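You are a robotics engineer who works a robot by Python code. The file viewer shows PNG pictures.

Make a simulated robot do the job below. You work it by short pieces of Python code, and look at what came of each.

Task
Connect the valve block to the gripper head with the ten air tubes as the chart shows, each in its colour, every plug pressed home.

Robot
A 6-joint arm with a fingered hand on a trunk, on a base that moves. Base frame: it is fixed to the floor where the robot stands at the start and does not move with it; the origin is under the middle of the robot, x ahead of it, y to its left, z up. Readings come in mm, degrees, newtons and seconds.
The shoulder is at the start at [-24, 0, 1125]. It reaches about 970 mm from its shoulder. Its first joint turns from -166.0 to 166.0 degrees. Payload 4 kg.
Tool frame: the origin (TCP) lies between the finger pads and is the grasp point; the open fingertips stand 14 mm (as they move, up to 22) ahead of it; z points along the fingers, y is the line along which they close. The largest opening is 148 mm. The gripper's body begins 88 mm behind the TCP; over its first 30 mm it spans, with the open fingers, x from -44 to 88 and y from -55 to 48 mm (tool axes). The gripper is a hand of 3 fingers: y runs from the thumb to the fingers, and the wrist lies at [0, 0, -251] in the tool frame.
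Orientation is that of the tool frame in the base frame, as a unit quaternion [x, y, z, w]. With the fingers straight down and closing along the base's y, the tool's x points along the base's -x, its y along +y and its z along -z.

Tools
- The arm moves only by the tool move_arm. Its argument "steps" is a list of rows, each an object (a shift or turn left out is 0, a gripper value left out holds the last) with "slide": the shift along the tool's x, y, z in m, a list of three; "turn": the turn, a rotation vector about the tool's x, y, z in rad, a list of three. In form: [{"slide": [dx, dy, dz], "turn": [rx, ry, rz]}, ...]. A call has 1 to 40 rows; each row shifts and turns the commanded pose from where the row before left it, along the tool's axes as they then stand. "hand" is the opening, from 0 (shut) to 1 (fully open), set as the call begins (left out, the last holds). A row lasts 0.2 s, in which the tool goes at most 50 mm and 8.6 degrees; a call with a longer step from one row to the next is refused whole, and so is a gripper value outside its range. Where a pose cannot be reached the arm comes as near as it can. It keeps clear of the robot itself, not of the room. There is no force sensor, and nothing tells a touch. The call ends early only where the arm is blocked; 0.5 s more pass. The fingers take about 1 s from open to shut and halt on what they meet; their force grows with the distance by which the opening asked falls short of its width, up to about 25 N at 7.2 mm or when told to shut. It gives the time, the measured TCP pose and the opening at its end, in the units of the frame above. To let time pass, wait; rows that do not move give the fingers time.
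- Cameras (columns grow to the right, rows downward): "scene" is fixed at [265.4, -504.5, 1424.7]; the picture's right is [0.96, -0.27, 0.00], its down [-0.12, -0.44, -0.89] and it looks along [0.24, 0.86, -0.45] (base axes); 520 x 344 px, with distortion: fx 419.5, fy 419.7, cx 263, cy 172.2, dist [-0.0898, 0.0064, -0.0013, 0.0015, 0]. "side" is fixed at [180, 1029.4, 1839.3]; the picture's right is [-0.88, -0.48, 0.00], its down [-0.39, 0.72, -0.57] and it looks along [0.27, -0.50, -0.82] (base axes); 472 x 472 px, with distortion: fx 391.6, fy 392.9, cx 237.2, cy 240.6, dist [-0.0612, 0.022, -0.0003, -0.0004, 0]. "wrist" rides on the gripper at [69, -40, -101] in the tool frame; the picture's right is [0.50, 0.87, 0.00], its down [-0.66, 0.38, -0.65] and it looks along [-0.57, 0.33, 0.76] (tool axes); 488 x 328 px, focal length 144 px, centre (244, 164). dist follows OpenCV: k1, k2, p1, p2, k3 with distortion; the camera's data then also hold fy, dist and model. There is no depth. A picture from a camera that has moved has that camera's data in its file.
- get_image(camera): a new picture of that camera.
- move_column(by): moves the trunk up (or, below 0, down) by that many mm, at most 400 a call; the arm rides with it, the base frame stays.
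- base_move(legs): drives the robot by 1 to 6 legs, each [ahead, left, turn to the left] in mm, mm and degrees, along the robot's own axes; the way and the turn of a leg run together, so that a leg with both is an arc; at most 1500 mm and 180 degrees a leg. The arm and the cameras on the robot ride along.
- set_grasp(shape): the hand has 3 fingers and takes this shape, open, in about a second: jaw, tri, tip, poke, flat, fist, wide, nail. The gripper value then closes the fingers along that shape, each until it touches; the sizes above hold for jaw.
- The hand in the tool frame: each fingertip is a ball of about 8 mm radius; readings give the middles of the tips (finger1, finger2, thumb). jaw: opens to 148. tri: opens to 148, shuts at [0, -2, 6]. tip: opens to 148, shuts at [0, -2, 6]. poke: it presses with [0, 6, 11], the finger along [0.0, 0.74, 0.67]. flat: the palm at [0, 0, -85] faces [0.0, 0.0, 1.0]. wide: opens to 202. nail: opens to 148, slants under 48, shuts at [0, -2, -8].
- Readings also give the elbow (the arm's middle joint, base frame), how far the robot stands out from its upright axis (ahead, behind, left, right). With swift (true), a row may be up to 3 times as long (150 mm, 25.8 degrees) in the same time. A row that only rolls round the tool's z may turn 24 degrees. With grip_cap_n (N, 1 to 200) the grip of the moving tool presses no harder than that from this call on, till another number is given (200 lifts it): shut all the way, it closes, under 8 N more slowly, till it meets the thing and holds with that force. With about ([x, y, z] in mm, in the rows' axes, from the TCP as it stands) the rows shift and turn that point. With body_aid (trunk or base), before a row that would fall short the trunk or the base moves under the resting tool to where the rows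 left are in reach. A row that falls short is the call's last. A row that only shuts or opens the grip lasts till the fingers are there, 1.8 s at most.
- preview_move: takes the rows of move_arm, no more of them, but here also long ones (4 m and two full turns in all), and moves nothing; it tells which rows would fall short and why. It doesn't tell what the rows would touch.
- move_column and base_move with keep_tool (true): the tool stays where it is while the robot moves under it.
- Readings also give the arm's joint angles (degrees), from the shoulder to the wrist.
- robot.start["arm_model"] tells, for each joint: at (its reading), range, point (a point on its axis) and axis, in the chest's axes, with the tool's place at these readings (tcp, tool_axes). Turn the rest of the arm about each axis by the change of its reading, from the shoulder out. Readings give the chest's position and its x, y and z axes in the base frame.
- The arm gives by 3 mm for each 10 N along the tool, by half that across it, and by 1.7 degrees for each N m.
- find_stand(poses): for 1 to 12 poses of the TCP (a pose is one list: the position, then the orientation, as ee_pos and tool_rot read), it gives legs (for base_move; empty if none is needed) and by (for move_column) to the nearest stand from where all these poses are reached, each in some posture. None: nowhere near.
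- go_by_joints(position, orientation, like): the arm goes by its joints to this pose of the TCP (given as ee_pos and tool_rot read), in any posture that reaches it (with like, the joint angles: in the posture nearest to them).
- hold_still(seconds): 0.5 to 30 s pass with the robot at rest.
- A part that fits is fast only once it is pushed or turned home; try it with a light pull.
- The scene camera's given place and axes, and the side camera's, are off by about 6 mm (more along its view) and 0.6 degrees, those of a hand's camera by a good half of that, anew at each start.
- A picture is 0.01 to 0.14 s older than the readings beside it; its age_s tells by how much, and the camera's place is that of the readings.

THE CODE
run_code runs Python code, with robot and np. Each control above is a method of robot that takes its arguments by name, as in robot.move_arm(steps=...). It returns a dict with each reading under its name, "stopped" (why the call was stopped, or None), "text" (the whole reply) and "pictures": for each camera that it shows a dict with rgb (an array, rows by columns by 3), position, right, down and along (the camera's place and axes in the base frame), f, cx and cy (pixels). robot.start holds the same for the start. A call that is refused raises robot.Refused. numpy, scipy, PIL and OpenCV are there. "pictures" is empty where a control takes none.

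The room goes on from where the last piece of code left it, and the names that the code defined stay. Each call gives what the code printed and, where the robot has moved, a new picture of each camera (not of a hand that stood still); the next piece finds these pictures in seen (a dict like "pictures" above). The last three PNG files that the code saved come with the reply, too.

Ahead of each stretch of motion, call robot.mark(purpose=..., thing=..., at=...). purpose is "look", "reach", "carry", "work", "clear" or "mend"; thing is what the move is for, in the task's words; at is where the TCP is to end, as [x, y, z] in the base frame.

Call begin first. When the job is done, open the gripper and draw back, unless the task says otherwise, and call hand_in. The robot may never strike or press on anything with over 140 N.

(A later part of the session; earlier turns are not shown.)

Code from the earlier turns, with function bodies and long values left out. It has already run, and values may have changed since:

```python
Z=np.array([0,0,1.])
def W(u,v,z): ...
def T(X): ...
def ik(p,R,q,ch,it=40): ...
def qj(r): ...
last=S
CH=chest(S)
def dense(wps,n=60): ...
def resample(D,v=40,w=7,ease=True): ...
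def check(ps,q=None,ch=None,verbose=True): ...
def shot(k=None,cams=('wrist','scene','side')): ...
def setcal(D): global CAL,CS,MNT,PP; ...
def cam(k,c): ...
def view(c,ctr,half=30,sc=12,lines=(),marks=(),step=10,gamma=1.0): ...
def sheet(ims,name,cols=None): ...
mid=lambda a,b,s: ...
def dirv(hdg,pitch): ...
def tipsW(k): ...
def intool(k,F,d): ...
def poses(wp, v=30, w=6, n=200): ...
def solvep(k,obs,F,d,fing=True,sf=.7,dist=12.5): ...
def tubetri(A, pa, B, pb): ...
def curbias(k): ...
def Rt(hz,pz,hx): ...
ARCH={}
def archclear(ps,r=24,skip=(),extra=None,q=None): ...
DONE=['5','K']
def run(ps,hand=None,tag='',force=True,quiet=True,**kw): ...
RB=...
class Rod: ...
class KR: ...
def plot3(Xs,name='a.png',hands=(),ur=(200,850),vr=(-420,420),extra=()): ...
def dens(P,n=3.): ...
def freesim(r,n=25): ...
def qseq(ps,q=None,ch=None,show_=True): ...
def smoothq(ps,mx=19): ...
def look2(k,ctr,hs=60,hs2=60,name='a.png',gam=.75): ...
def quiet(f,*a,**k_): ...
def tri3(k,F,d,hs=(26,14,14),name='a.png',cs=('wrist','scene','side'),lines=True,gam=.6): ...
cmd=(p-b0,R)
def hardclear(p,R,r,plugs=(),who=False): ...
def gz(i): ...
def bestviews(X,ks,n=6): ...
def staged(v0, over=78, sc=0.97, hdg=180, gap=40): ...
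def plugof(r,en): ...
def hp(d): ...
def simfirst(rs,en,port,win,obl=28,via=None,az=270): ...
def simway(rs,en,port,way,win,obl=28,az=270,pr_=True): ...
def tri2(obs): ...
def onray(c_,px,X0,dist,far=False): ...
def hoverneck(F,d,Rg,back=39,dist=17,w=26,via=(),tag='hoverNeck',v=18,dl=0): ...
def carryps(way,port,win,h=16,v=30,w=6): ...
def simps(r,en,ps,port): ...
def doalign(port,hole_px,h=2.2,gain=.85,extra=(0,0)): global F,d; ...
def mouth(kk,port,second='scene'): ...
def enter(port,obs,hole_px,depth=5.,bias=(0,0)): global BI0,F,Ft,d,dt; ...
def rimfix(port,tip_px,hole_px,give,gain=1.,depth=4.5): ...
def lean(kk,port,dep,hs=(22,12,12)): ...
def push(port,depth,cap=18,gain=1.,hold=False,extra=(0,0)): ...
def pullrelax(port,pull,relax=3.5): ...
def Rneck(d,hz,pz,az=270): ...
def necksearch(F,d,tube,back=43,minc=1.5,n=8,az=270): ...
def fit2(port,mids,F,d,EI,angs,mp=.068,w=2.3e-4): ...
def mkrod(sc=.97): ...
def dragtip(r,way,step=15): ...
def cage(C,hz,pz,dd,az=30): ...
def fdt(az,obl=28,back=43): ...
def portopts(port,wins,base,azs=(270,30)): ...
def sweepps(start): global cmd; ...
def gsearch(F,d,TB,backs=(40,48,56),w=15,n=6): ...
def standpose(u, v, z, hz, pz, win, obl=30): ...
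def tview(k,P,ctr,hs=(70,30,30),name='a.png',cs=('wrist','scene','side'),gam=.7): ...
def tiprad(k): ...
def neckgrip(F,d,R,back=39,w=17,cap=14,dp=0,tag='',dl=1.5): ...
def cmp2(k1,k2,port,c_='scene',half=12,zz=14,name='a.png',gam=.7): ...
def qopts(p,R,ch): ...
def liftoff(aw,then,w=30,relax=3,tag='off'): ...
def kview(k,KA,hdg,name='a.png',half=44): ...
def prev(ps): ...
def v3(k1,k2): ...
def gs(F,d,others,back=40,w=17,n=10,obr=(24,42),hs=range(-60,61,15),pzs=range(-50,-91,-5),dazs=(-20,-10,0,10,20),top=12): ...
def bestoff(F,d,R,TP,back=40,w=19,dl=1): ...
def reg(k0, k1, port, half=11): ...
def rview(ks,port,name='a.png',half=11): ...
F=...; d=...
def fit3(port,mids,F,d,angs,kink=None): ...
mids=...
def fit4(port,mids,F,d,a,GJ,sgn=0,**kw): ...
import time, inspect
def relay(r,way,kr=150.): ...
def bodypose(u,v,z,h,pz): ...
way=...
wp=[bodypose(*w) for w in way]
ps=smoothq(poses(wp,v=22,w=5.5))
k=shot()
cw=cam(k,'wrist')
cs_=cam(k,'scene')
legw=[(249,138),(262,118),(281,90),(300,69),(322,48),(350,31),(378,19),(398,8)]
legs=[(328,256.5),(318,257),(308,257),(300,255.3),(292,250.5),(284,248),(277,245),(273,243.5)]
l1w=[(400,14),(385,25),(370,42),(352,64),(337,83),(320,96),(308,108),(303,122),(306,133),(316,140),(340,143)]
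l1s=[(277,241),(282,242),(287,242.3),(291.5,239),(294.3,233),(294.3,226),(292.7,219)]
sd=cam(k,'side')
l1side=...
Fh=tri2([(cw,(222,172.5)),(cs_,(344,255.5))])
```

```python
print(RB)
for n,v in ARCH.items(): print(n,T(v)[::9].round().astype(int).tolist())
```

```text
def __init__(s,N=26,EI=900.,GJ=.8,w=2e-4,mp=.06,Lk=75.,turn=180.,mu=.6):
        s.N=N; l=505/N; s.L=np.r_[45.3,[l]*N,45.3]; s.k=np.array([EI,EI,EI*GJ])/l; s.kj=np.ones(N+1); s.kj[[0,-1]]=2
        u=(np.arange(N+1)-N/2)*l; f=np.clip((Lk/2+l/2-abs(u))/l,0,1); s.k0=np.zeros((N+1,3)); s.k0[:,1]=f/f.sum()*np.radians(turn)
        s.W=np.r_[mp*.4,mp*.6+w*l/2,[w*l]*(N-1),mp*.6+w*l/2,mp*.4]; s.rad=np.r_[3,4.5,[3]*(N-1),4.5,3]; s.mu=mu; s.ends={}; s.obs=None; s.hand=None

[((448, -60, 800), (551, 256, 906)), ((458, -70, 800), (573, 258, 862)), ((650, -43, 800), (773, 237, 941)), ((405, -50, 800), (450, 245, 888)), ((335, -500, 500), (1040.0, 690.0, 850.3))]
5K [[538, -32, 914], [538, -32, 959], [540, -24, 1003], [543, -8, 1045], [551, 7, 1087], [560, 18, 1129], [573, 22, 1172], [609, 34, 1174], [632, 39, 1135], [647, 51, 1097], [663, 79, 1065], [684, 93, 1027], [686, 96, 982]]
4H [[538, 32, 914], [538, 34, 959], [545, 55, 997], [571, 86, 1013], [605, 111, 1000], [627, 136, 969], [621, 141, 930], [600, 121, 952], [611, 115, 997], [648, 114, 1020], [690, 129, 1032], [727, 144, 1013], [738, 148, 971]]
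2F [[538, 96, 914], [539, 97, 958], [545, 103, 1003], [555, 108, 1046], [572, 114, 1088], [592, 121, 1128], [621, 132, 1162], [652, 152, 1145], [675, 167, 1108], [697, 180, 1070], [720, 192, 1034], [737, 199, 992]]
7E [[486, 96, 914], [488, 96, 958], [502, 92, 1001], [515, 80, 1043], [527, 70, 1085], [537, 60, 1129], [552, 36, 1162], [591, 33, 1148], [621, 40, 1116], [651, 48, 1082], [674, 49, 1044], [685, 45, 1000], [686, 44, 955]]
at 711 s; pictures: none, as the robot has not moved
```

```python
mids2=[(684,-8,998),(672,-12,1015),(637,-26,1011),(615,-39,994),(597,-51,968),(587,-55,944),(588,-58,900),(586,-62,879),(575,-63,869),(558,-65,869),(535,-66,882),(505,-72,905),(490,-90,915),(495,-113,913),(503,-128,908),(520,-146,897),(552,-168,884)]
dh=dirv(340,-8)
def fit5(mids_,F_,d_,a,GJ,EI,Lk=75.,w=2.3e-4,pin=True,turn=180.):
    P0=T(PP['9']); Pt=np.array([P0-[0,0,14],P0+[0,0,31]]+[list(m) for m in mids_]+[T(F_-31*d_),T(F_+14*d_)],float); tipT=T(F_+14*d_)
    r=Rod(EI=EI,mp=.068,w=w,GJ=GJ,Lk=Lk,turn=turn); r.L=r.L.copy(); r.L[1:-1]*=.97; n=np.array([np.cos(np.radians(a)),np.sin(np.radians(a)),0.]); L=r.setcurve(Pt,n); X0=r.X().copy()
    r.ends={0:(P0+[0,0,14],np.stack([n,np.cross(Z,n),Z],1),5000.)}
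    def pinall(X,G_,K): G_+=.02*(X-X0); K+=.02*np.eye(3)
    def pinf(X,G_,K): G_[-1]+=.05*(X[-1]-tipT); K[-1]+=.05*np.eye(3)
    for _ in range(8): r.relax(8,extra=pinall,lam=2.)
    for _ in range(14): r.relax(8,extra=pinf,lam=3.)
    e=np.linalg.norm(dens(r.X())[None]-Pt[2:-1,None],axis=2).min(1); return r,e.mean(),L
t0=time.time(); M2={}
for EI in (300,500,750):
    for a in (300,340,20,60):
        r2,e2,L2=fit5(mids2,Fh,dh,a,.8,EI); r1,e1,L1=fit5(mids,F,d,a,.8,EI); M2[EI,a]=r2
        print(EI,a,'err now %.1f before %.1f'%(e2,e1),round(L2),round(L1))
print(time.time()-t0)
```

```text
300 300 err now 26.7 before 11.9 577 577
300 340 err now 25.1 before 8.5 577 577
300 20 err now 22.8 before 4.7 577 577
300 60 err now 21.0 before 5.6 577 577
500 300 err now 24.7 before 21.1 577 577
500 340 err now 24.6 before 9.9 577 577
500 20 err now 22.6 before 4.8 577 577
500 60 err now 19.5 before 20.8 577 577
750 300 err now 52.4 before 25.3 577 577
750 340 err now 35.4 before 21.5 577 577
750 20 err now 19.9 before 16.3 577 577
750 60 err now 36.4 before 49.6 577 577
19.00988507270813
at 711 s; pictures: none, as the robot has not moved
```

```python
KL=dens(T(ARCH['5K'][:50]),4); KL=np.c_[KL,np.where(KL[:,2]<945,8.,7.)]
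def drag(r,way,step=14,free=True,keep=False):
    r=r.copy(); P=np.array([r.X()[-1]*.4+r.X()[-2]*.6]+[list(w) for w in way],float); Q=dens(P,step); Xs=[]
    for q in list(Q)+[Q[-1]]*3:
        def pinf(X,G_,K):
            e=X[-1]*.4+X[-2]*.6-q; G_[-1]+=.05*.4*e; G_[-2]+=.05*.6*e; K[-1]+=.03*np.eye(3); K[-2]+=.04*np.eye(3)
        r.relax(7,extra=pinf); Xs.append(r.X())
    held=r.X()
    if free:
        for _ in range(22): r.relax(8)
    F_,d_=plugof(r,1); print(way[-1],'->',T(F_).round(),hp(d_),'kink',r.X()[14].round(),'held kink',held[14].round()); return r,Xs
r0,e,_=fit5(mids2,Fh,dh,20,.8,400); r0.hand=KL; print(e)
ra=quiet(freesim,r0,25); print(T(plugof(ra,1)[0]).round(),hp(plugof(ra,1)[1]))
out=[]
up=[(520,-250,930),(400,-220,1020),(330,-110,1120)]
for w_ in ([(300,10,1120),(295,10,950),(300,10,860)],[(300,40,1120),(310,60,950),(320,60,860)],[(290,-20,1120),(270,-50,950),(275,-70,860)]):
    out.append(drag(r0,up+w_))
plot3([np.array(mids2,float),r0.X(),ra.X()]); plot3([o[0].X() for o in out],'b.png'); plot3(out[0][1][::9],'c.png')
```

```text
22.92764148530941
[ 609. -291.  854.] (295, -2)
(300, 10, 860) -> [308.  17. 818.] (171, -43) kink [539. -59. 915.] held kink [541. -56. 916.]
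(320, 60, 860) -> [319.  65. 836.] (158, -35) kink [535. -64. 915.] held kink [537. -61. 916.]
(275, -70, 860) -> [303. -60. 797.] (188, -55) kink [530. -50. 915.] held kink [528. -47. 914.]
at 711 s; pictures: a.png, b.png, c.png
```

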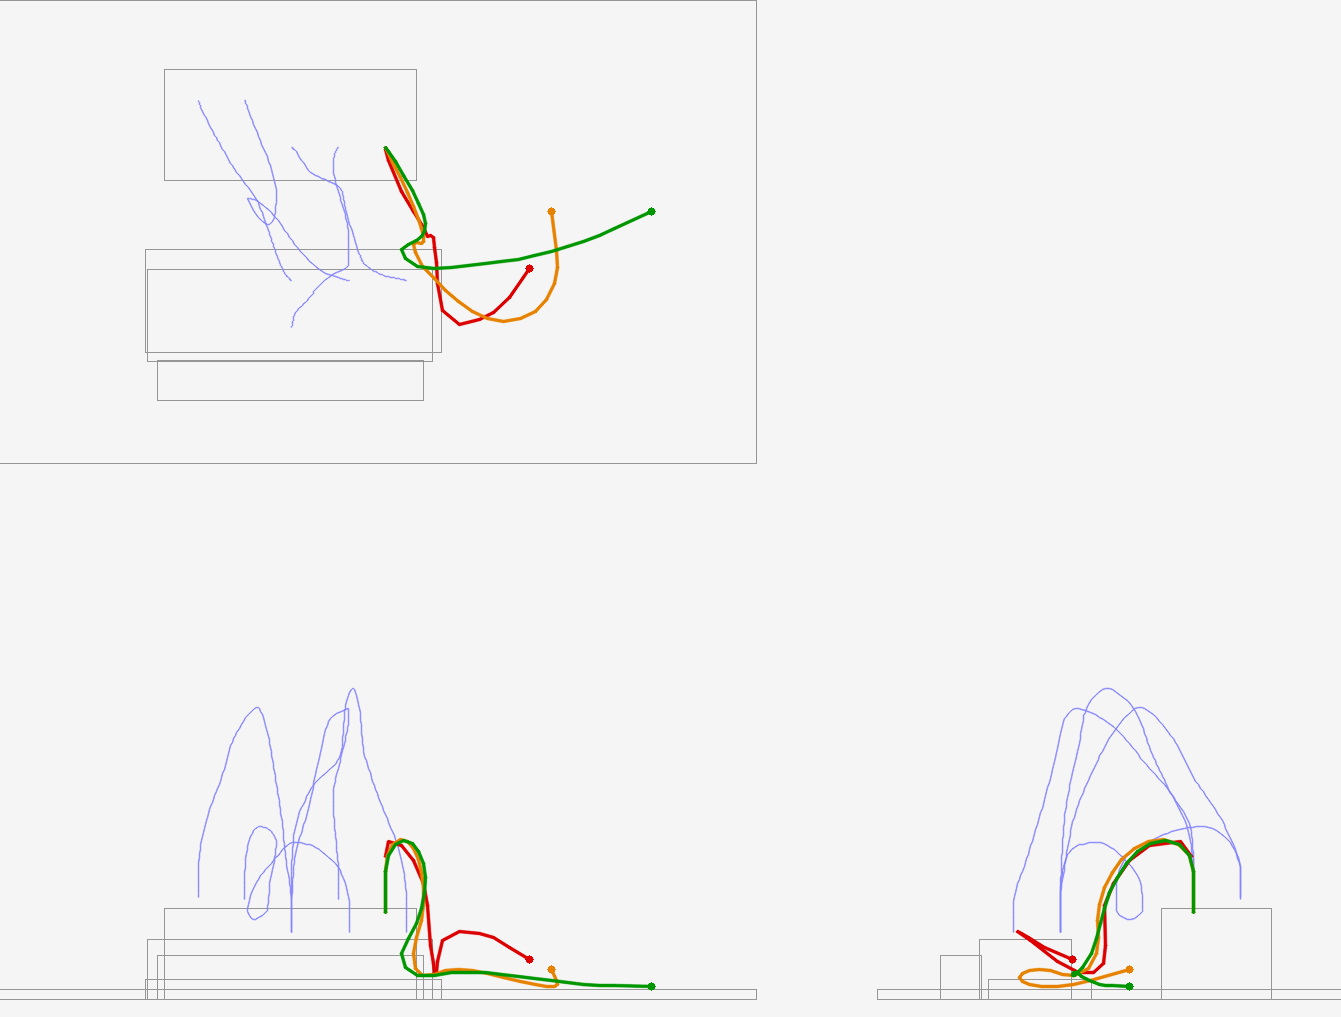

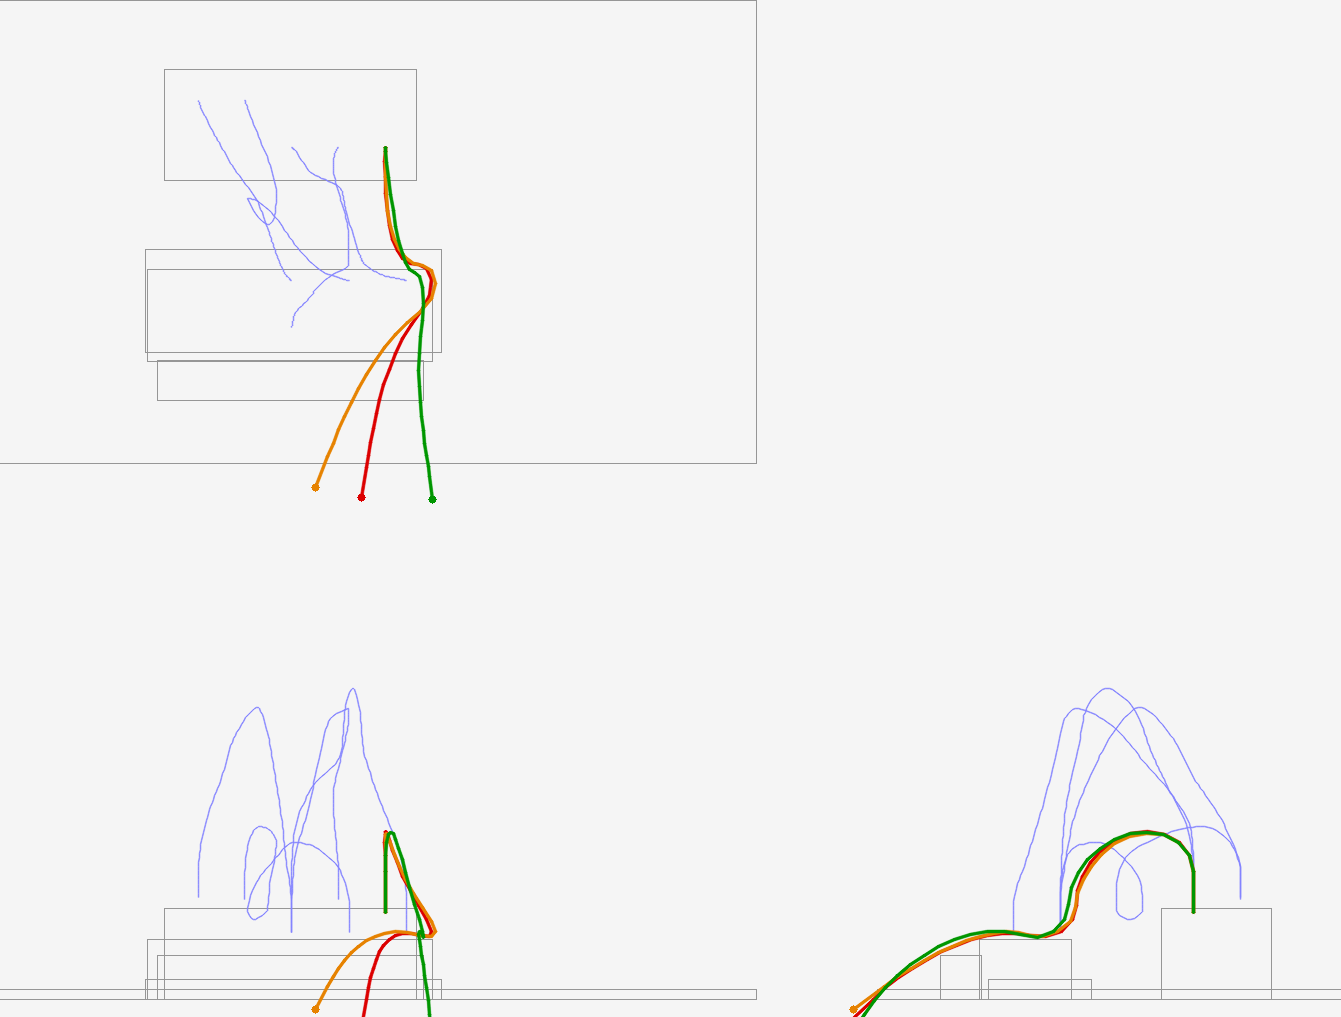

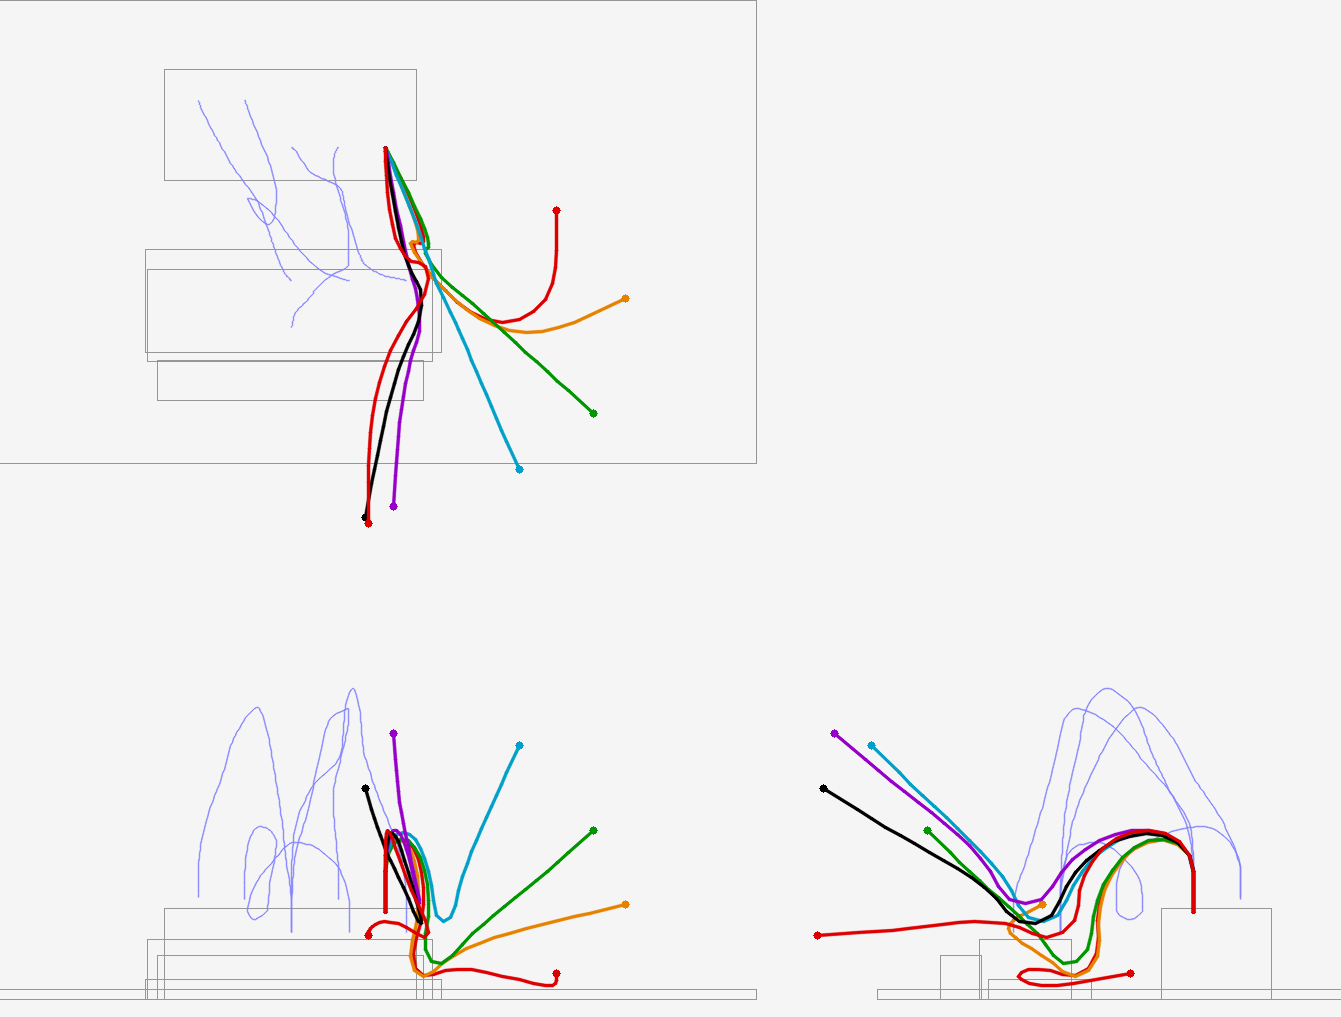

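```python
t0=time.time()
rU,_=drag(r0,up+[(310,0,1100)],free=False)
out=[]
for w_ in ([(320,50,1020),(345,80,920),(350,85,862)],[(320,70,1020),(345,110,920),(352,115,862)],[(320,30,1020),(345,40,920),(352,45,862)],[(320,80,1020),(360,130,930),(372,135,862)]):
    out.append(drag(rU,w_)); F_,d_=plugof(out[-1][0],1); gs(F_,d_,None,back=43,n=2,obr=(24,44))
plot3([o[0].X() for o in out],'b.png'); print(time.time()-t0)
```

```text
(310, 0, 1100) -> [ 301.   -7. 1109.] (172, 39) kink [506. -48. 935.] held kink [506. -48. 935.]
(350, 85, 862) -> [343.  83. 840.] (157, -36) kink [538. -71. 911.] held kink [545. -73. 913.]
   (4.8, 0, 4.8, 99, 44, 157, -80, 270, ('table', 'f0.0'))
   (4.4, -10, 4.4, 99, 44, 157, -80, 280, ('table', 'f1.0'))
(352, 115, 862) -> [341. 115. 836.] (148, -36) kink [526. -55. 915.] held kink [531. -59. 915.]
   (0.2, 0, 0.2, 99, 39, 148, -75, 270, ('table', 'f1.0'))
   (0.2, -20, 0.2, 99, 40, 133, -75, 250, ('table', 'f0.0'))
(352, 45, 862) -> [343.  49. 837.] (166, -39) kink [551. -81. 904.] held kink [556. -83. 905.]
   (3.7, 0, 3.7, 99, 41, 166, -80, 270, ('table', 'f0.0'))
   (3.6, -20, 3.6, 99, 42, 181, -80, 290, ('table', 'f1.0'))
(372, 135, 862) -> [366. 143. 860.] (135, -27) kink [528. -61. 914.] held kink [529. -59. 915.]
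   (12, -10, 12.5, 99, 39, 105, -60, 280, ('head', 'f0.10'))
   (12, -20, 13.8, 99, 43, 105, -65, 290, ('table', 'f1.0'))
6.708228349685669
at 711 s; pictures: b.png
```

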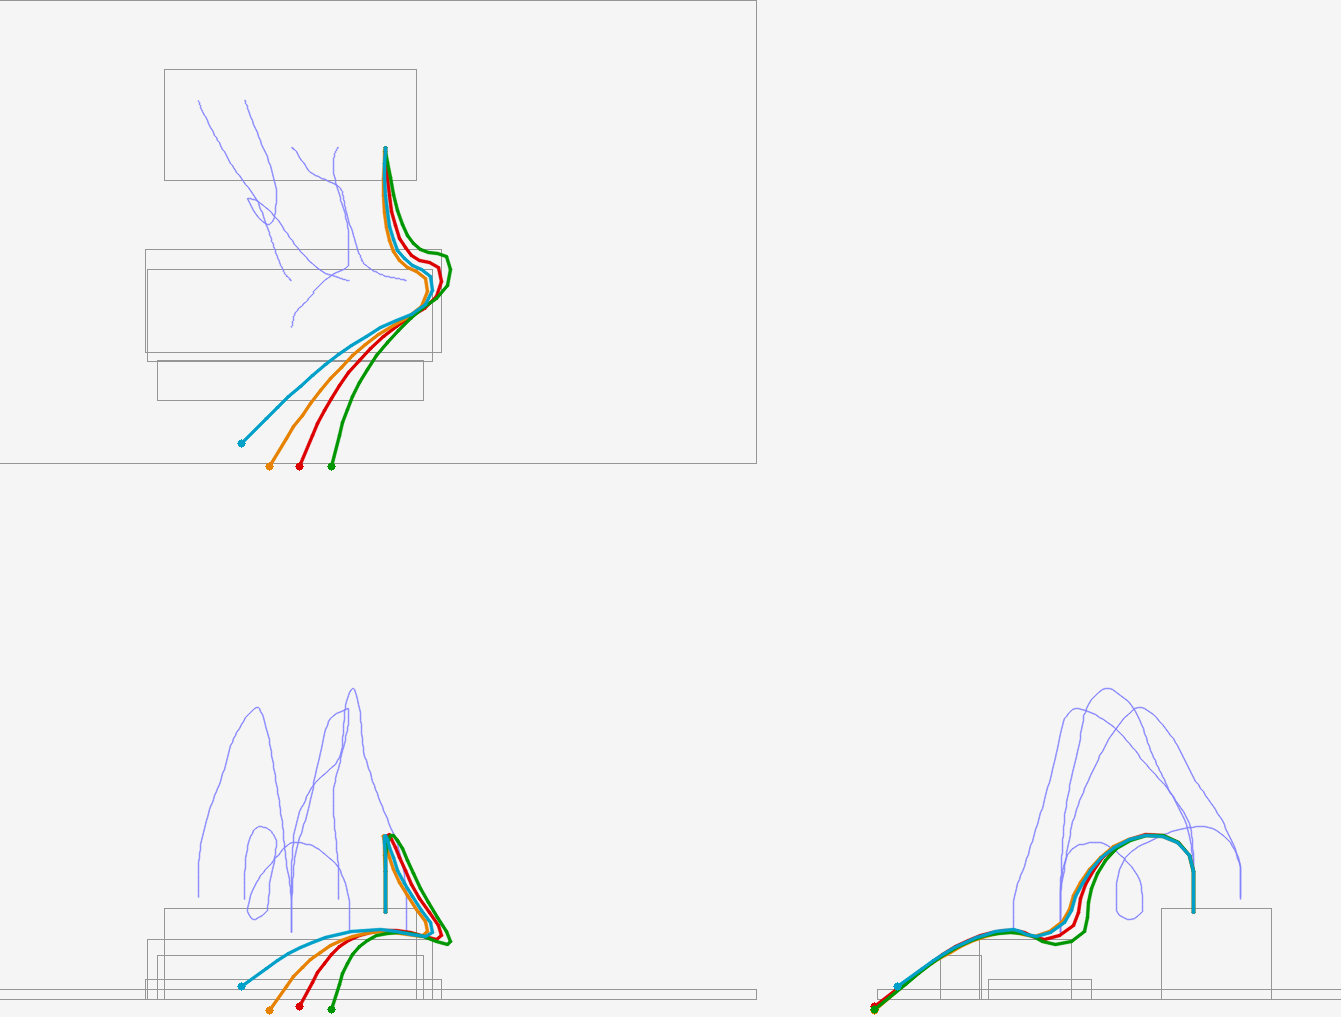

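```python
Fh,dh=solvep(k,[('wrist','tip',(213.2,186)),('wrist','front',(222.5,172)),('wrist','end',(243.5,143.5),1.5),('scene','front',(344,255.5)),('scene','end',(331.5,256.3),.6)],Fh,dh,fing=False)
print(T(Fh).round(1),hp(dh)); Ftn,dtn=intool(k,Fh,dh); BI=curbias(k)
def holdpose(u,v,z,hz,pz,hn):
    # hand pointing (hz,pz), rolled so that the plug's nose has heading hn
    best=min((abs((hp(Rt(hz,pz,a)@dtn)[0]-hn+180)%360-180),a) for a in range(0,360,2)); R=Rt(hz,pz,best[1]); return (W(u,v,z)-R@Ftn-BI,R)
way=[(540,-250,925,100,-60,295),(420,-235,1010,120,-75,235),(335,-130,1090,140,-78,198),(318,-30,1105,200,-80,175),(335,60,1040,235,-68,155),(358,112,940,240,-62,142),(366,124,876,245,-62,138)]
wp=[holdpose(*w) for w in way]; q=qj(last)
for (p_,R_) in wp:
    q,ok=ik(p_,R_,q,CH); print(T(p_+BI).round(),hp(R_@dtn),ok,q.round(),hardclear(p_+BI+R_[:,2]*-10,R_,15,DONE,True),archclear([(p_,R_)],15,q=q))
ps=smoothq(poses(wp,v=26,w=6.5)); check(ps); qseq(ps); prev(ps); print(archclear(ps,15))
```

```text
res [ 0.2 -1.1 -0.8  2.   0.7 -1.5 -0.6 -0.3 -0.7  0.3]
[ 604.5 -184.4  872.8] (336, -11)
in tool F [-12.3   -8.68 -13.82] d [-0.96 -0.09 -0.25] a' -14 az -175
[ 541. -230.  920.] (295, -15) True [ 47.  48.  74.  21.  80. -86.] (60.1, 'table', 'f1.0') [163]
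[ 432. -226.  996.] (235, 8) True [ 50.  24. 101.   9.  65. -24.] (137.9, 'table', 'f1.0') [177]
[ 347. -132. 1074.] (198, 21) True [ 49.  -1. 122.   4.  66.  18.] (195.9, 'head', 'f0.0') [156]
[ 328.  -39. 1090.] (175, 24) True [ 30. -19. 136.  -4.  64.  60.] (205.6, 'head', 'f0.0') [117]
[ 342.   45. 1029.] (154, 19) True [ -6. -12. 143. -20.  58. 124.] (148.0, 'plugE', 'f3.1') [70]
[362.  94. 931.] (142, 12) True [-20.  11. 142. -29.  46. 161.] (59.4, 'plugE', 'f3.1') [36]
[370. 105. 869.] (137, 7) True [-22.  23. 141. -38.  36. 181.] (6.3, 'table', 'f2.0') [28]
rows 40 ik True margin -9 maxdq 17 min|j5| 36 clear -5 jaws:fing q [-22.  23. 141. -38.  36. 181.]
j3 [62, 64, 65, 66, 68, 70, 73, 76, 80, 83, 86, 88, 91, 93, 96, 98, 100, 102, 105, 108, 112, 115, 119, 123, 127, 130, 134, 137, 139, 141, 143, 143, 144, 143, 143, 142, 142, 142, 142, 141]
j4 [28, 27, 26, 25, 24, 23, 22, 21, 19, 18, 17, 16, 15, 14, 12, 11, 10, 9, 7, 7, 6, 5, 5, 4, 3, 1, -2, -5, -10, -14, -18, -21, -22, -24, -26, -28, -30, -34, -37, -38]
j5 [89, 88, 87, 85, 84, 83, 81, 79, 77, 75, 73, 71, 70, 68, 67, 66, 66, 65, 65, 65, 66, 66, 66, 66, 65, 64, 64, 63, 62, 61, 59, 58, 56, 53, 50, 47, 43, 40, 37, 36]
j6 [-121, -116, -110, -105, -99, -94, -88, -82, -76, -71, -65, -58, -52, -46, -40, -33, -27, -21, -15, -8, -2, 5, 11, 19, 28, 38, 50, 64, 81, 98, 112, 124, 135, 144, 151, 158, 165, 173, 178, 181]
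preview: would fall short: row 39 (row 39: joint 6 at its end (1 is at the shoulder); short by 12.0 mm and 2.0 degrees; another posture of the arm reaches the last pose; with body_aid the robot looks for a place from which the rows are in reach) | fingertips at the last pose, as now bent (base frame): [[279.0, 273.0, 882.0], [257.0, 271.0, 880.0], [270.0, 290.0, 871.0]]
[122, 131, 141, 150, 156, 161, 163, 162, 161, 162, 162, 164, 166, 169, 173, 177, 176, 178, 178, 177, 174, 170, 164, 155, 144, 134, 124, 113, 99, 88, 79, 70, 62, 53, 45, 38, 33, 30, 29, 28]
at 711 s; pictures: scene, wrist, side
```

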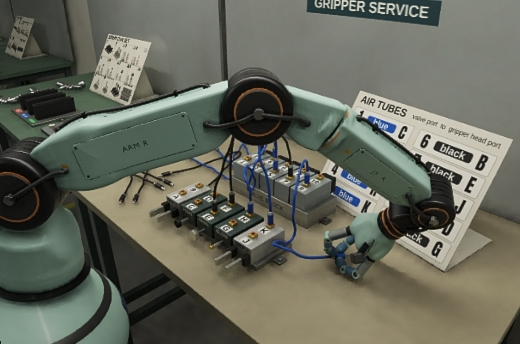

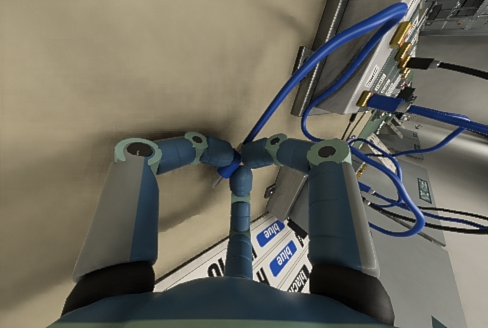

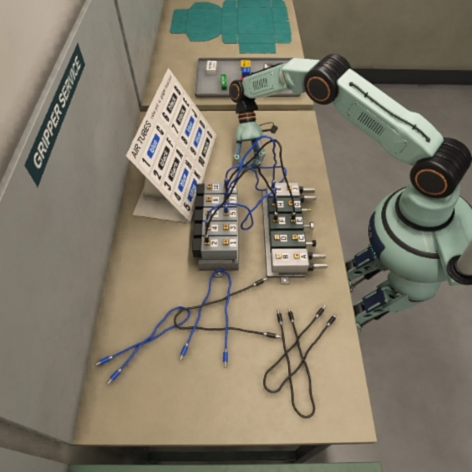

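```python
way=[(540,-250,925,100,-60,295),(420,-235,1010,120,-75,235),(335,-130,1095,140,-78,198),(312,-30,1115,200,-80,175),(325,45,1075,228,-70,165)]
wp=[holdpose(*w) for w in way]
ps=smoothq(poses(wp,v=26,w=6.5)); check(ps); prev(ps)
robot.mark(purpose='carry',thing='free plug of the blue tube from port 9, to raise its neck',at=[float(x) for x in ps[-1][0]])
k=run(ps,tag='relayD2'); print(last['grip_width'])
look2(k,(500,-20,980),hs=60,hs2=80)
```

```text
rows 32 ik True margin 6 maxdq 15 min|j5| 64 clear 16 table:fing q [ -0. -18. 141. -16.  64. 103.]
preview: every row is in reach | fingertips at the last pose, as now bent (base frame): [[286.0, 195.0, 1072.0], [268.0, 183.0, 1075.0], [269.0, 207.0, 1068.0]]
t=717.8 stop: None TCP(uvz) [ 332.73   34.25 1064.1 ] err(uvz) [ 7.03  1.25 -3.07] rot [-0.16  0.28  0.16] w 12.4 [[10.3, 5.2, -8.5], [-11.8, 7.7, -7.9], [-0.3, -14.4, -9.3]] q [ -1. -16. 140. -17.  63. 104.]
12.4
at 718 s; pictures: scene, wrist, side, a.png
```

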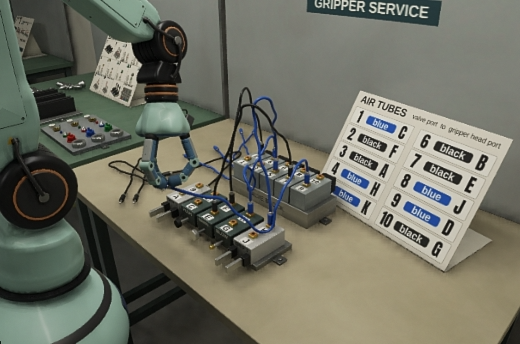

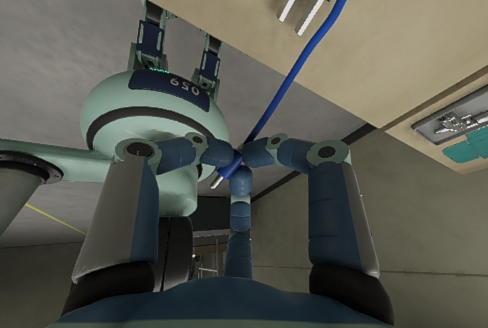

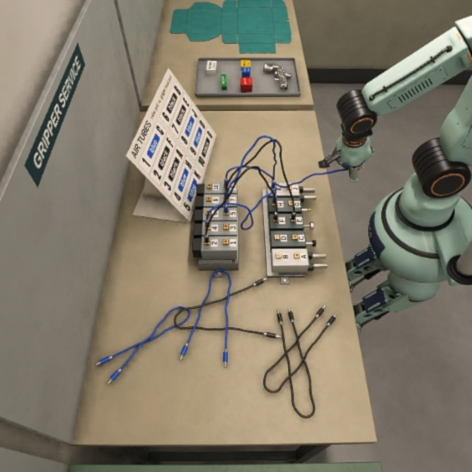

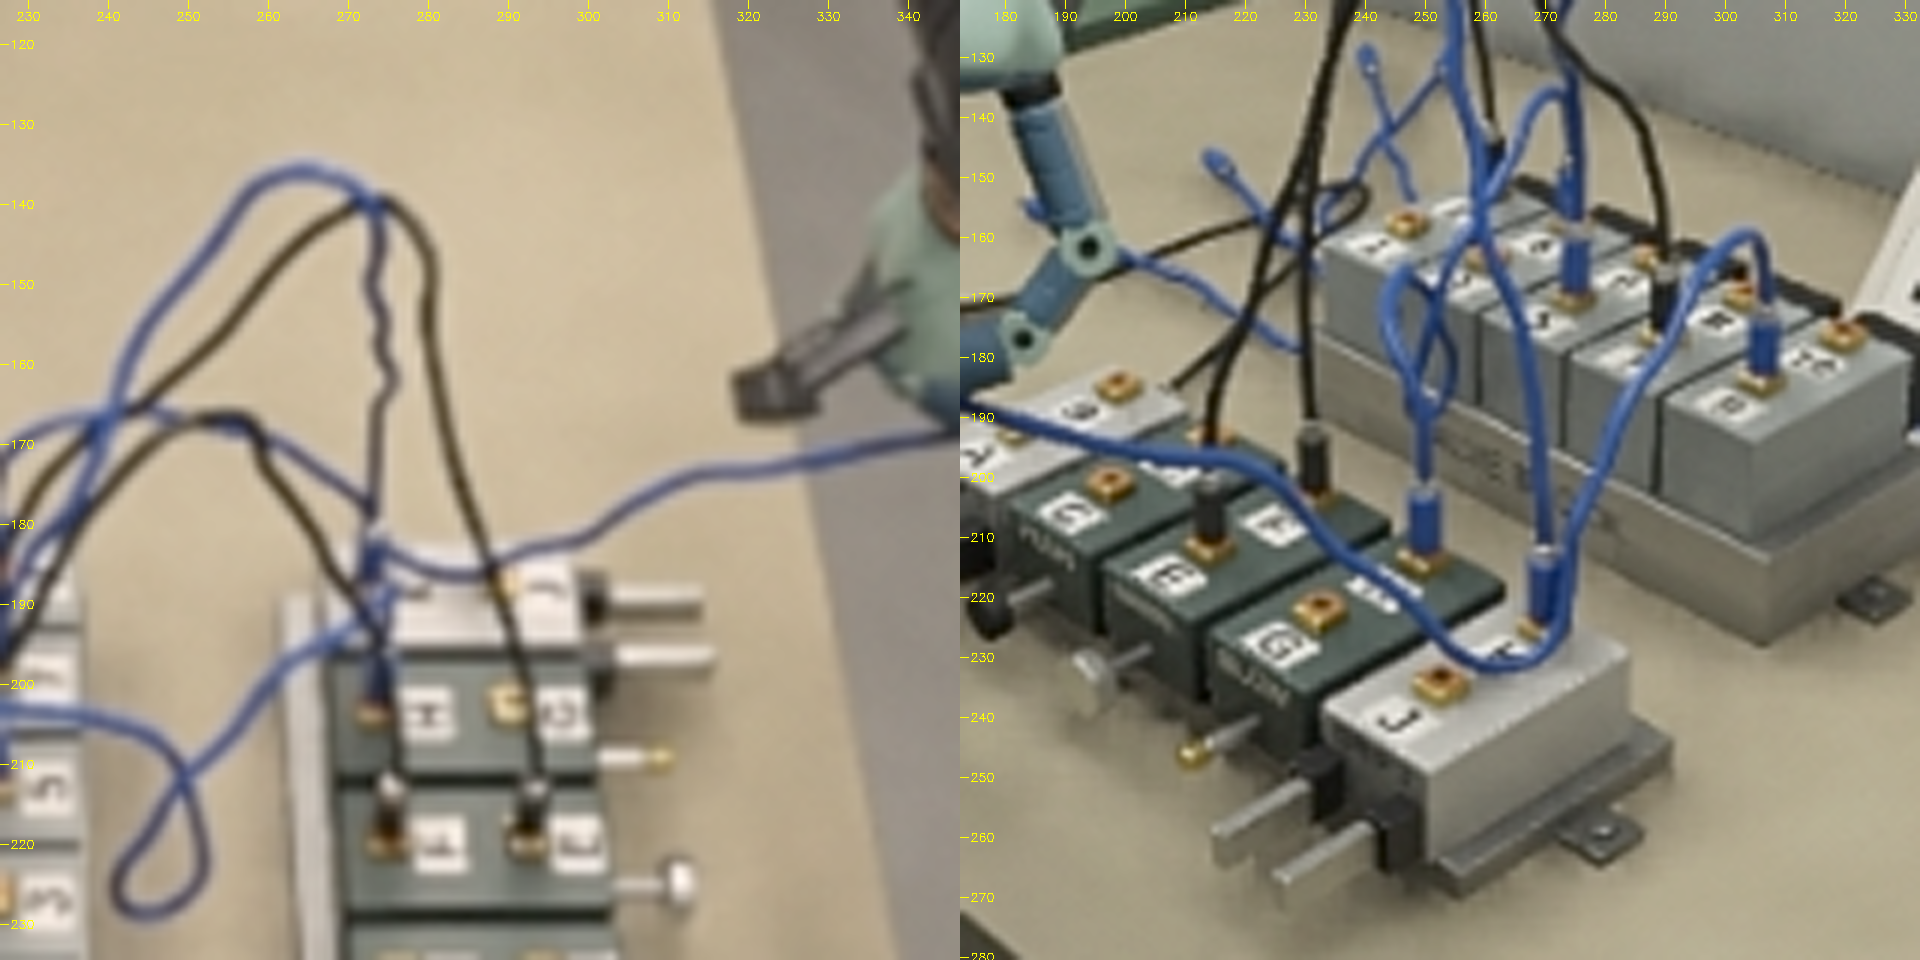

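```python
BI=curbias(k)
way=[(345,95,985,238,-65,158),(360,118,915,243,-63,155),(364,122,880,245,-63,153)]
wp=[holdpose(*w) for w in way]
ps=smoothq(poses(wp,v=20,w=6)); check(ps); prev(ps); print([hardclear(p_+BI-10*R_[:,2],R_,20,DONE,True) for p_,R_ in ps[-3:]])
robot.mark(purpose='carry',thing='free plug of the blue tube from port 9, to raise its neck',at=[float(x) for x in ps[-1][0]])
k=run(ps,tag='relayD3'); print(last['grip_width'])
look2(k,(440,40,900),hs=48,hs2=60)
```

```text
rows 13 ik True margin 3 maxdq 6 min|j5| 36 clear 0 jaws:fing q [-21.  22. 142. -38.  36. 162.]
preview: every row is in reach | fingertips at the last pose, as now bent (base frame): [[284.0, 274.0, 880.0], [264.0, 267.0, 882.0], [269.0, 289.0, 872.0]]
[(22.1, 'table', 'f2.0'), (11.0, 'table', 'f2.0'), (6.3, 'table', 'f2.0')]
t=720.8 stop: None TCP(uvz) [371.67 103.44 869.7 ] err(uvz) [ 6.7  -0.75 -4.6 ] rot [0.14 0.   0.05] w 12.5 [[10.3, 5.2, -8.5], [-11.7, 7.2, -8.5], [-0.3, -14.4, -9.3]] q [-21.  24. 140. -38.  36. 161.]
12.5
at 721 s; pictures: scene, wrist, side, a.png
```

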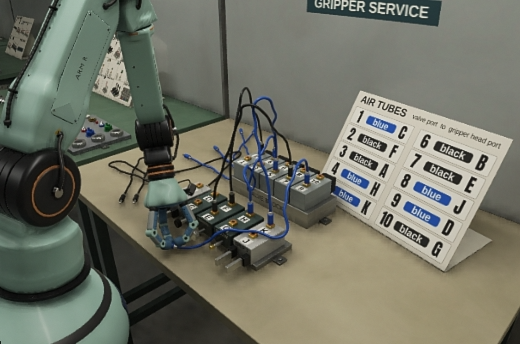

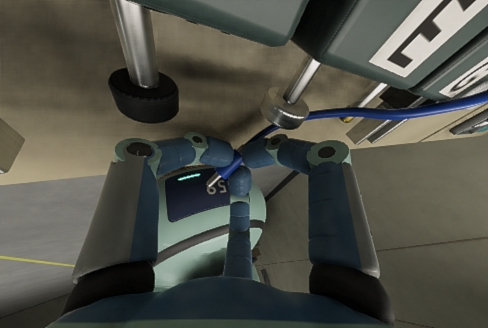

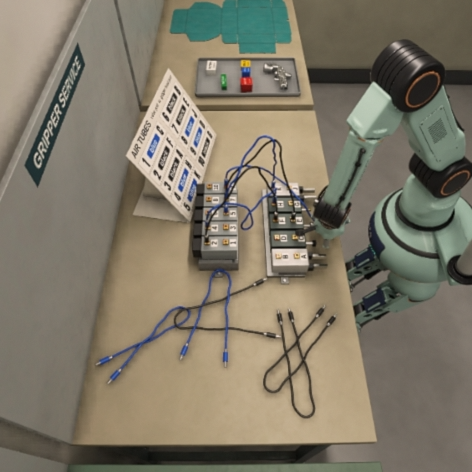

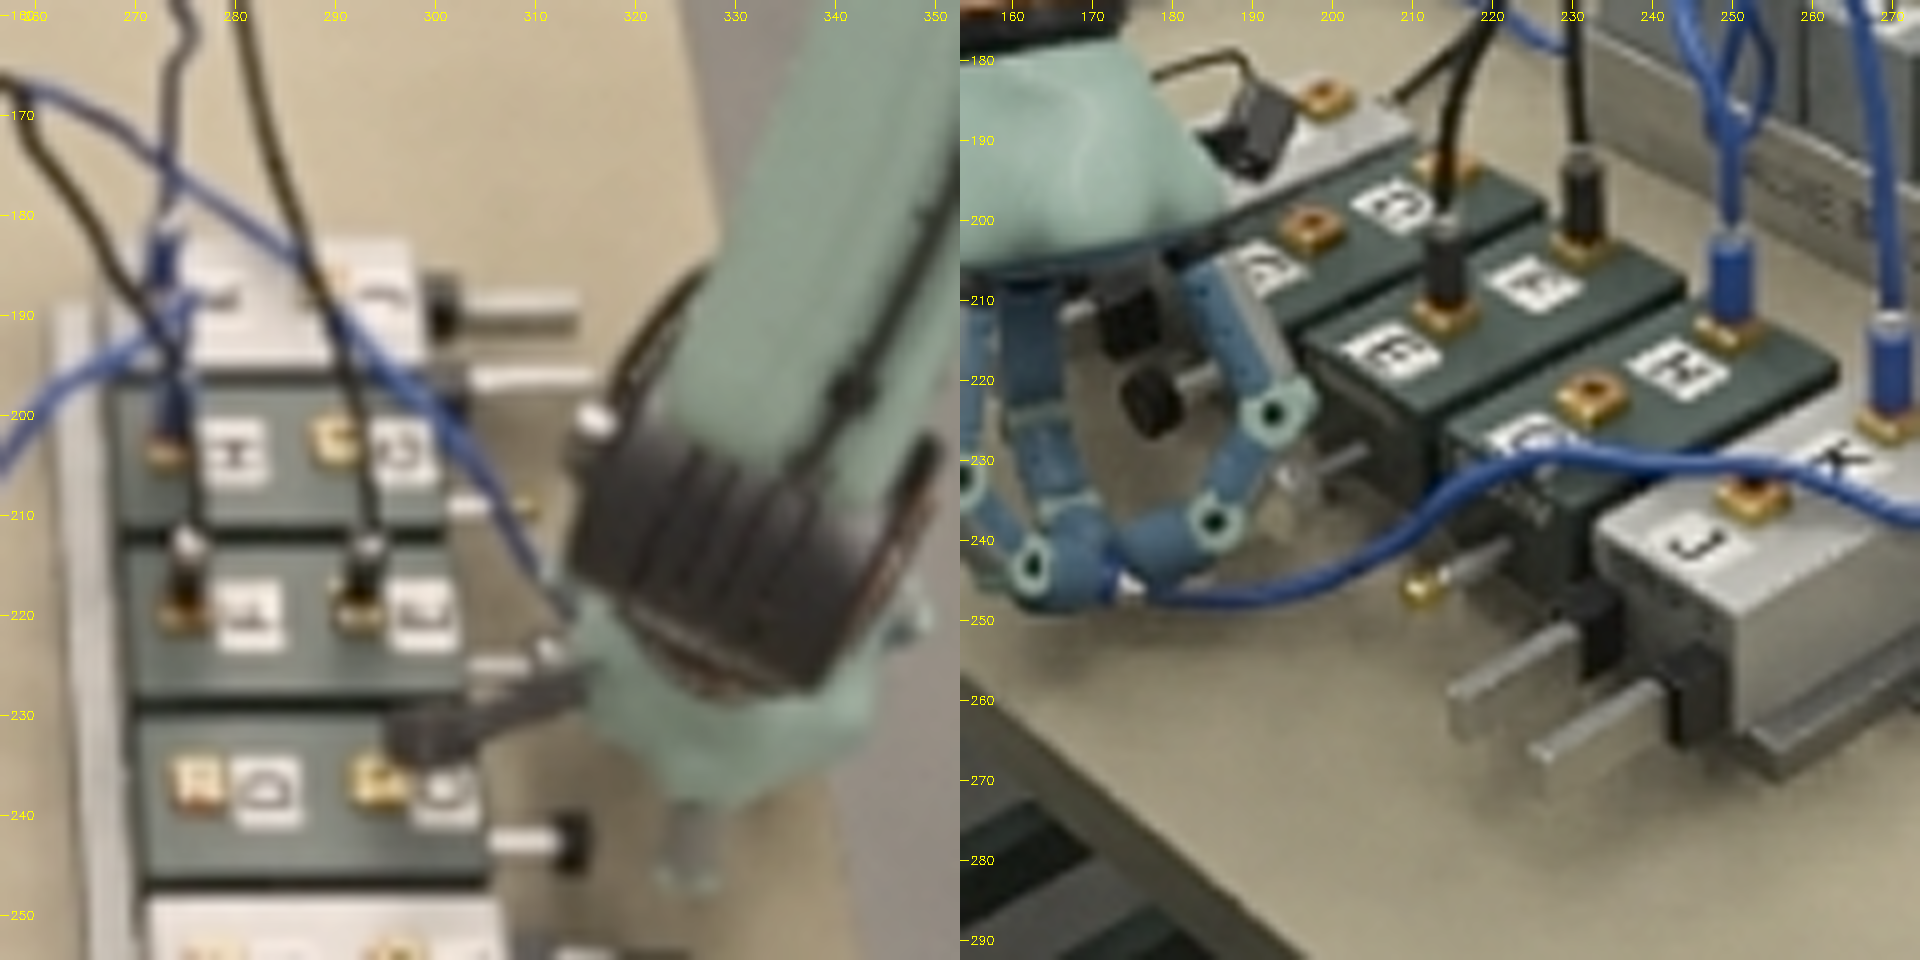

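```python
p,R=cmd
ps=[(p+W(-2,0,-1),R),(p+W(-2,0,0),R)]+[(p+W(-2,0,0)+W(0,4,14)*t,R) for t in (1,2.4)]
pe=(W(385,85,985)-BI,Rt(175,-68,25)); 
ps+=resample(dense([ps[-1],(p+W(2,5,70),mid(R,pe[1],.2)),pe]),26,6.5); check(ps); print(archclear(ps,21))
robot.mark(purpose='clear',thing='free plug of the blue tube from port 9',at=[float(x) for x in ps[-1][0]])
k=run(ps,hand=27/148,tag='relD'); k=shot()
look2(k,(420,60,880),hs=48,hs2=60)
```

```text
rows 14 ik True margin 5 maxdq 13 min|j5| 35 clear -1 jaws:fing q [  4.   5. 133.   1.  57.  61.]
[50, 50, 54, 62, 63, 62, 60, 59, 57, 55, 53, 51, 48, 44]
t=723.8 stop: None TCP(uvz) [386.93  84.45 984.2 ] err(uvz) [ 8.43  0.78 -4.61] rot [ 0.15  0.04 -0.15] w 26.3 [[17.4, 10.4, -7.7], [-17.7, 11.1, -7.9], [-0.3, -20.9, -8.2]] q [  4.   6. 131.   2.  57.  60.]
at 724 s; pictures: scene, wrist, side, a.png
```

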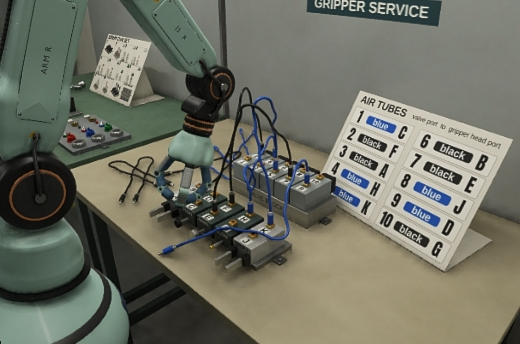

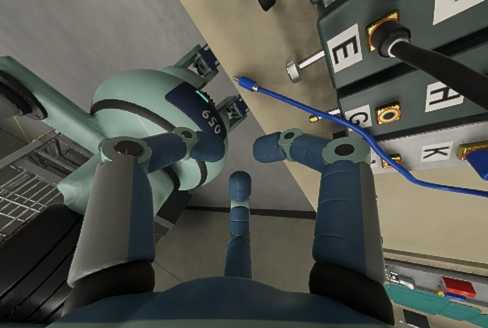

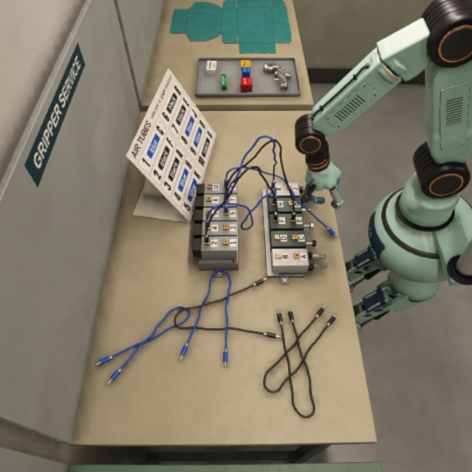

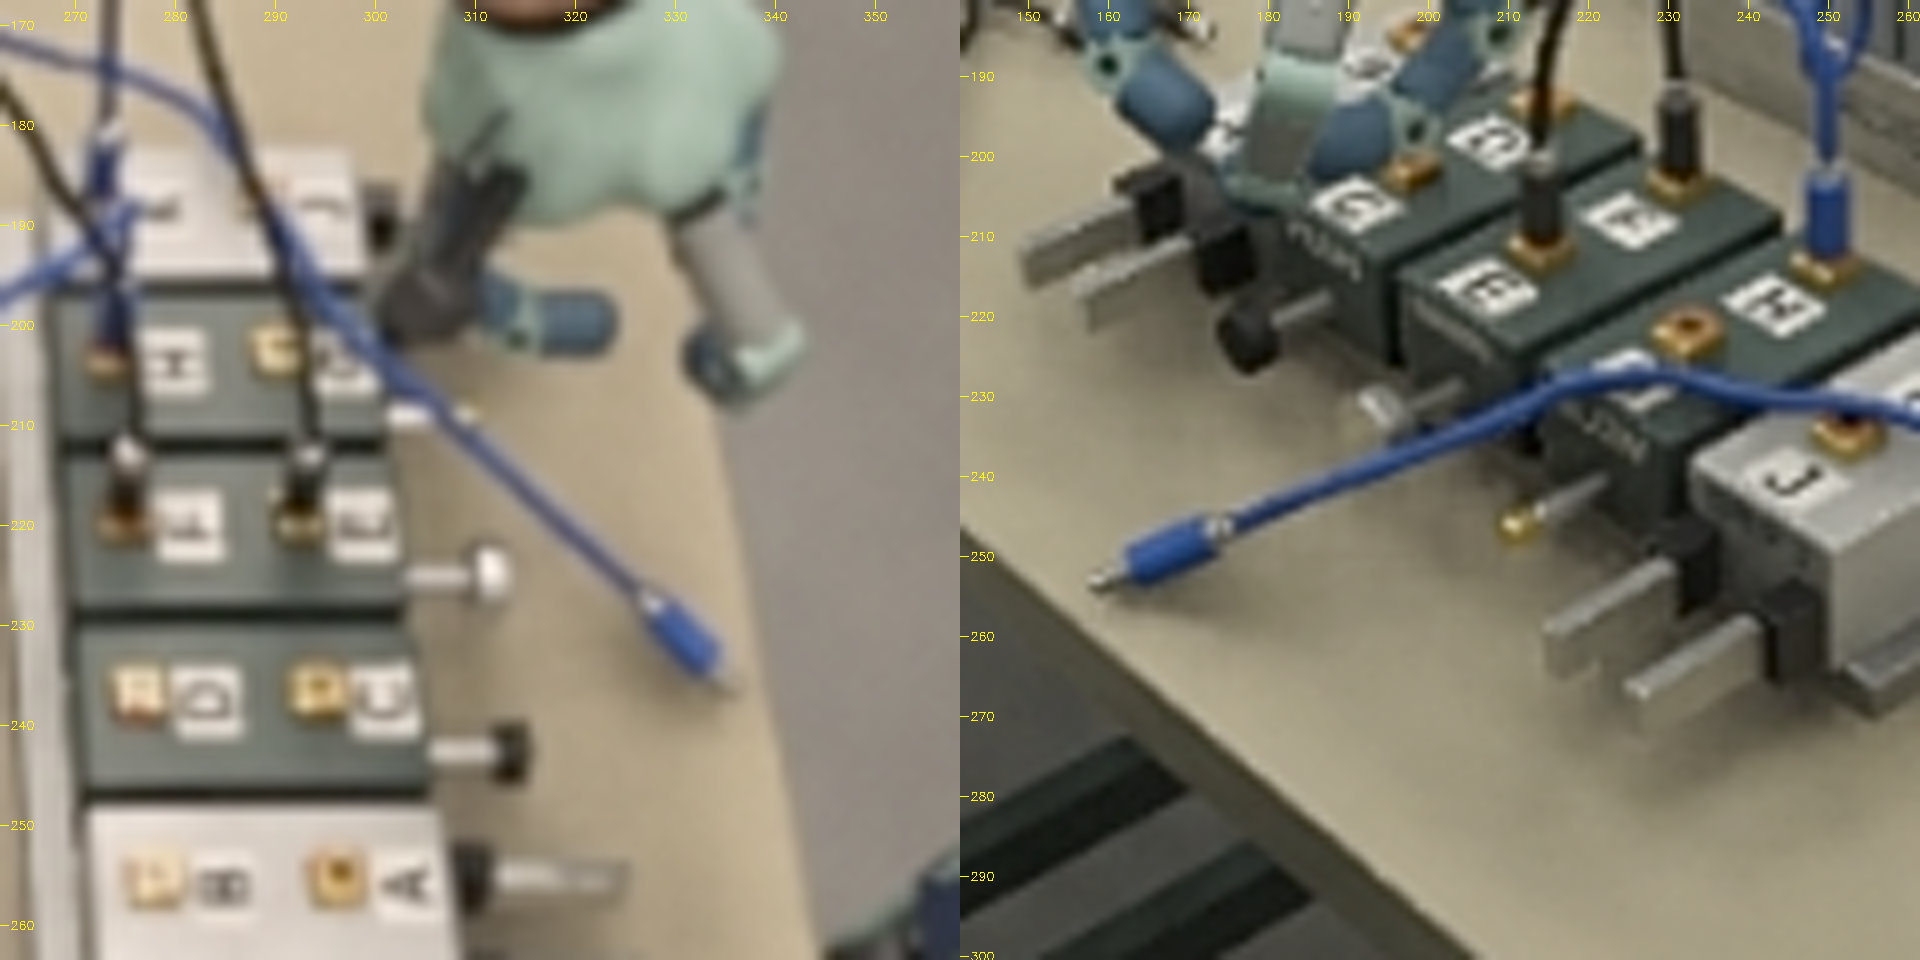

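```python
cw,cs_,sd=cam(k,'wrist'),cam(k,'scene'),cam(k,'side')
F=tri2([(cs_,(163.3,251.5)),(sd,(333,233.4))]); E_=tri2([(cs_,(175.2,245.8)),(sd,(327,227.5))]); d=(F-E_)/np.linalg.norm(F-E_); print(hp(d))
leg=tubetri(cs_,[(185,241.7),(195,237.5),(205,233.5),(215,229),(223,227),(235,229),(248,230.5)],sd,[(326,226.5),(318,219),(308,209.5),(301,204),(294,197),(289,188),(283,179.5),(273,175),(263,171.5)])
tri3(k,F,d,hs=(20,14,14))
```

```text
[352.8 112.4 858.2] [[0.7, -0.2], [0.5, 0.2]]
[373.5  97.6 870.4] [[-0.1, 0.0], [-0.1, -0.0]]
(144, -25)
(185, 241.7) [391.  84. 880.] 0.2
(195, 237.5) [409.  69. 889.] 0.1
(205, 233.5) [426.  55. 899.] 0.2
(215, 229) [445.  43. 907.] 0.1
(223, 227) [458.  31. 912.] 0.2
(235, 229) [472.   9. 911.] 0.1
(248, 230.5) [484. -20. 915.] 0.1
wrist {'tip': (234.6, 79.7), 'front': (241.4, 82.5), 'rear': (254.3, 87.9), 'end': (258.4, 89.5)}
scene {'tip': (158.5, 254.1), 'front': (164.0, 251.3), 'rear': (173.5, 246.6), 'end': (176.3, 245.2)}
side {'tip': (336.7, 236.6), 'front': (333.5, 233.6), 'rear': (327.8, 228.3), 'end': (326.2, 226.8)}
at 724 s; pictures: a.png
```

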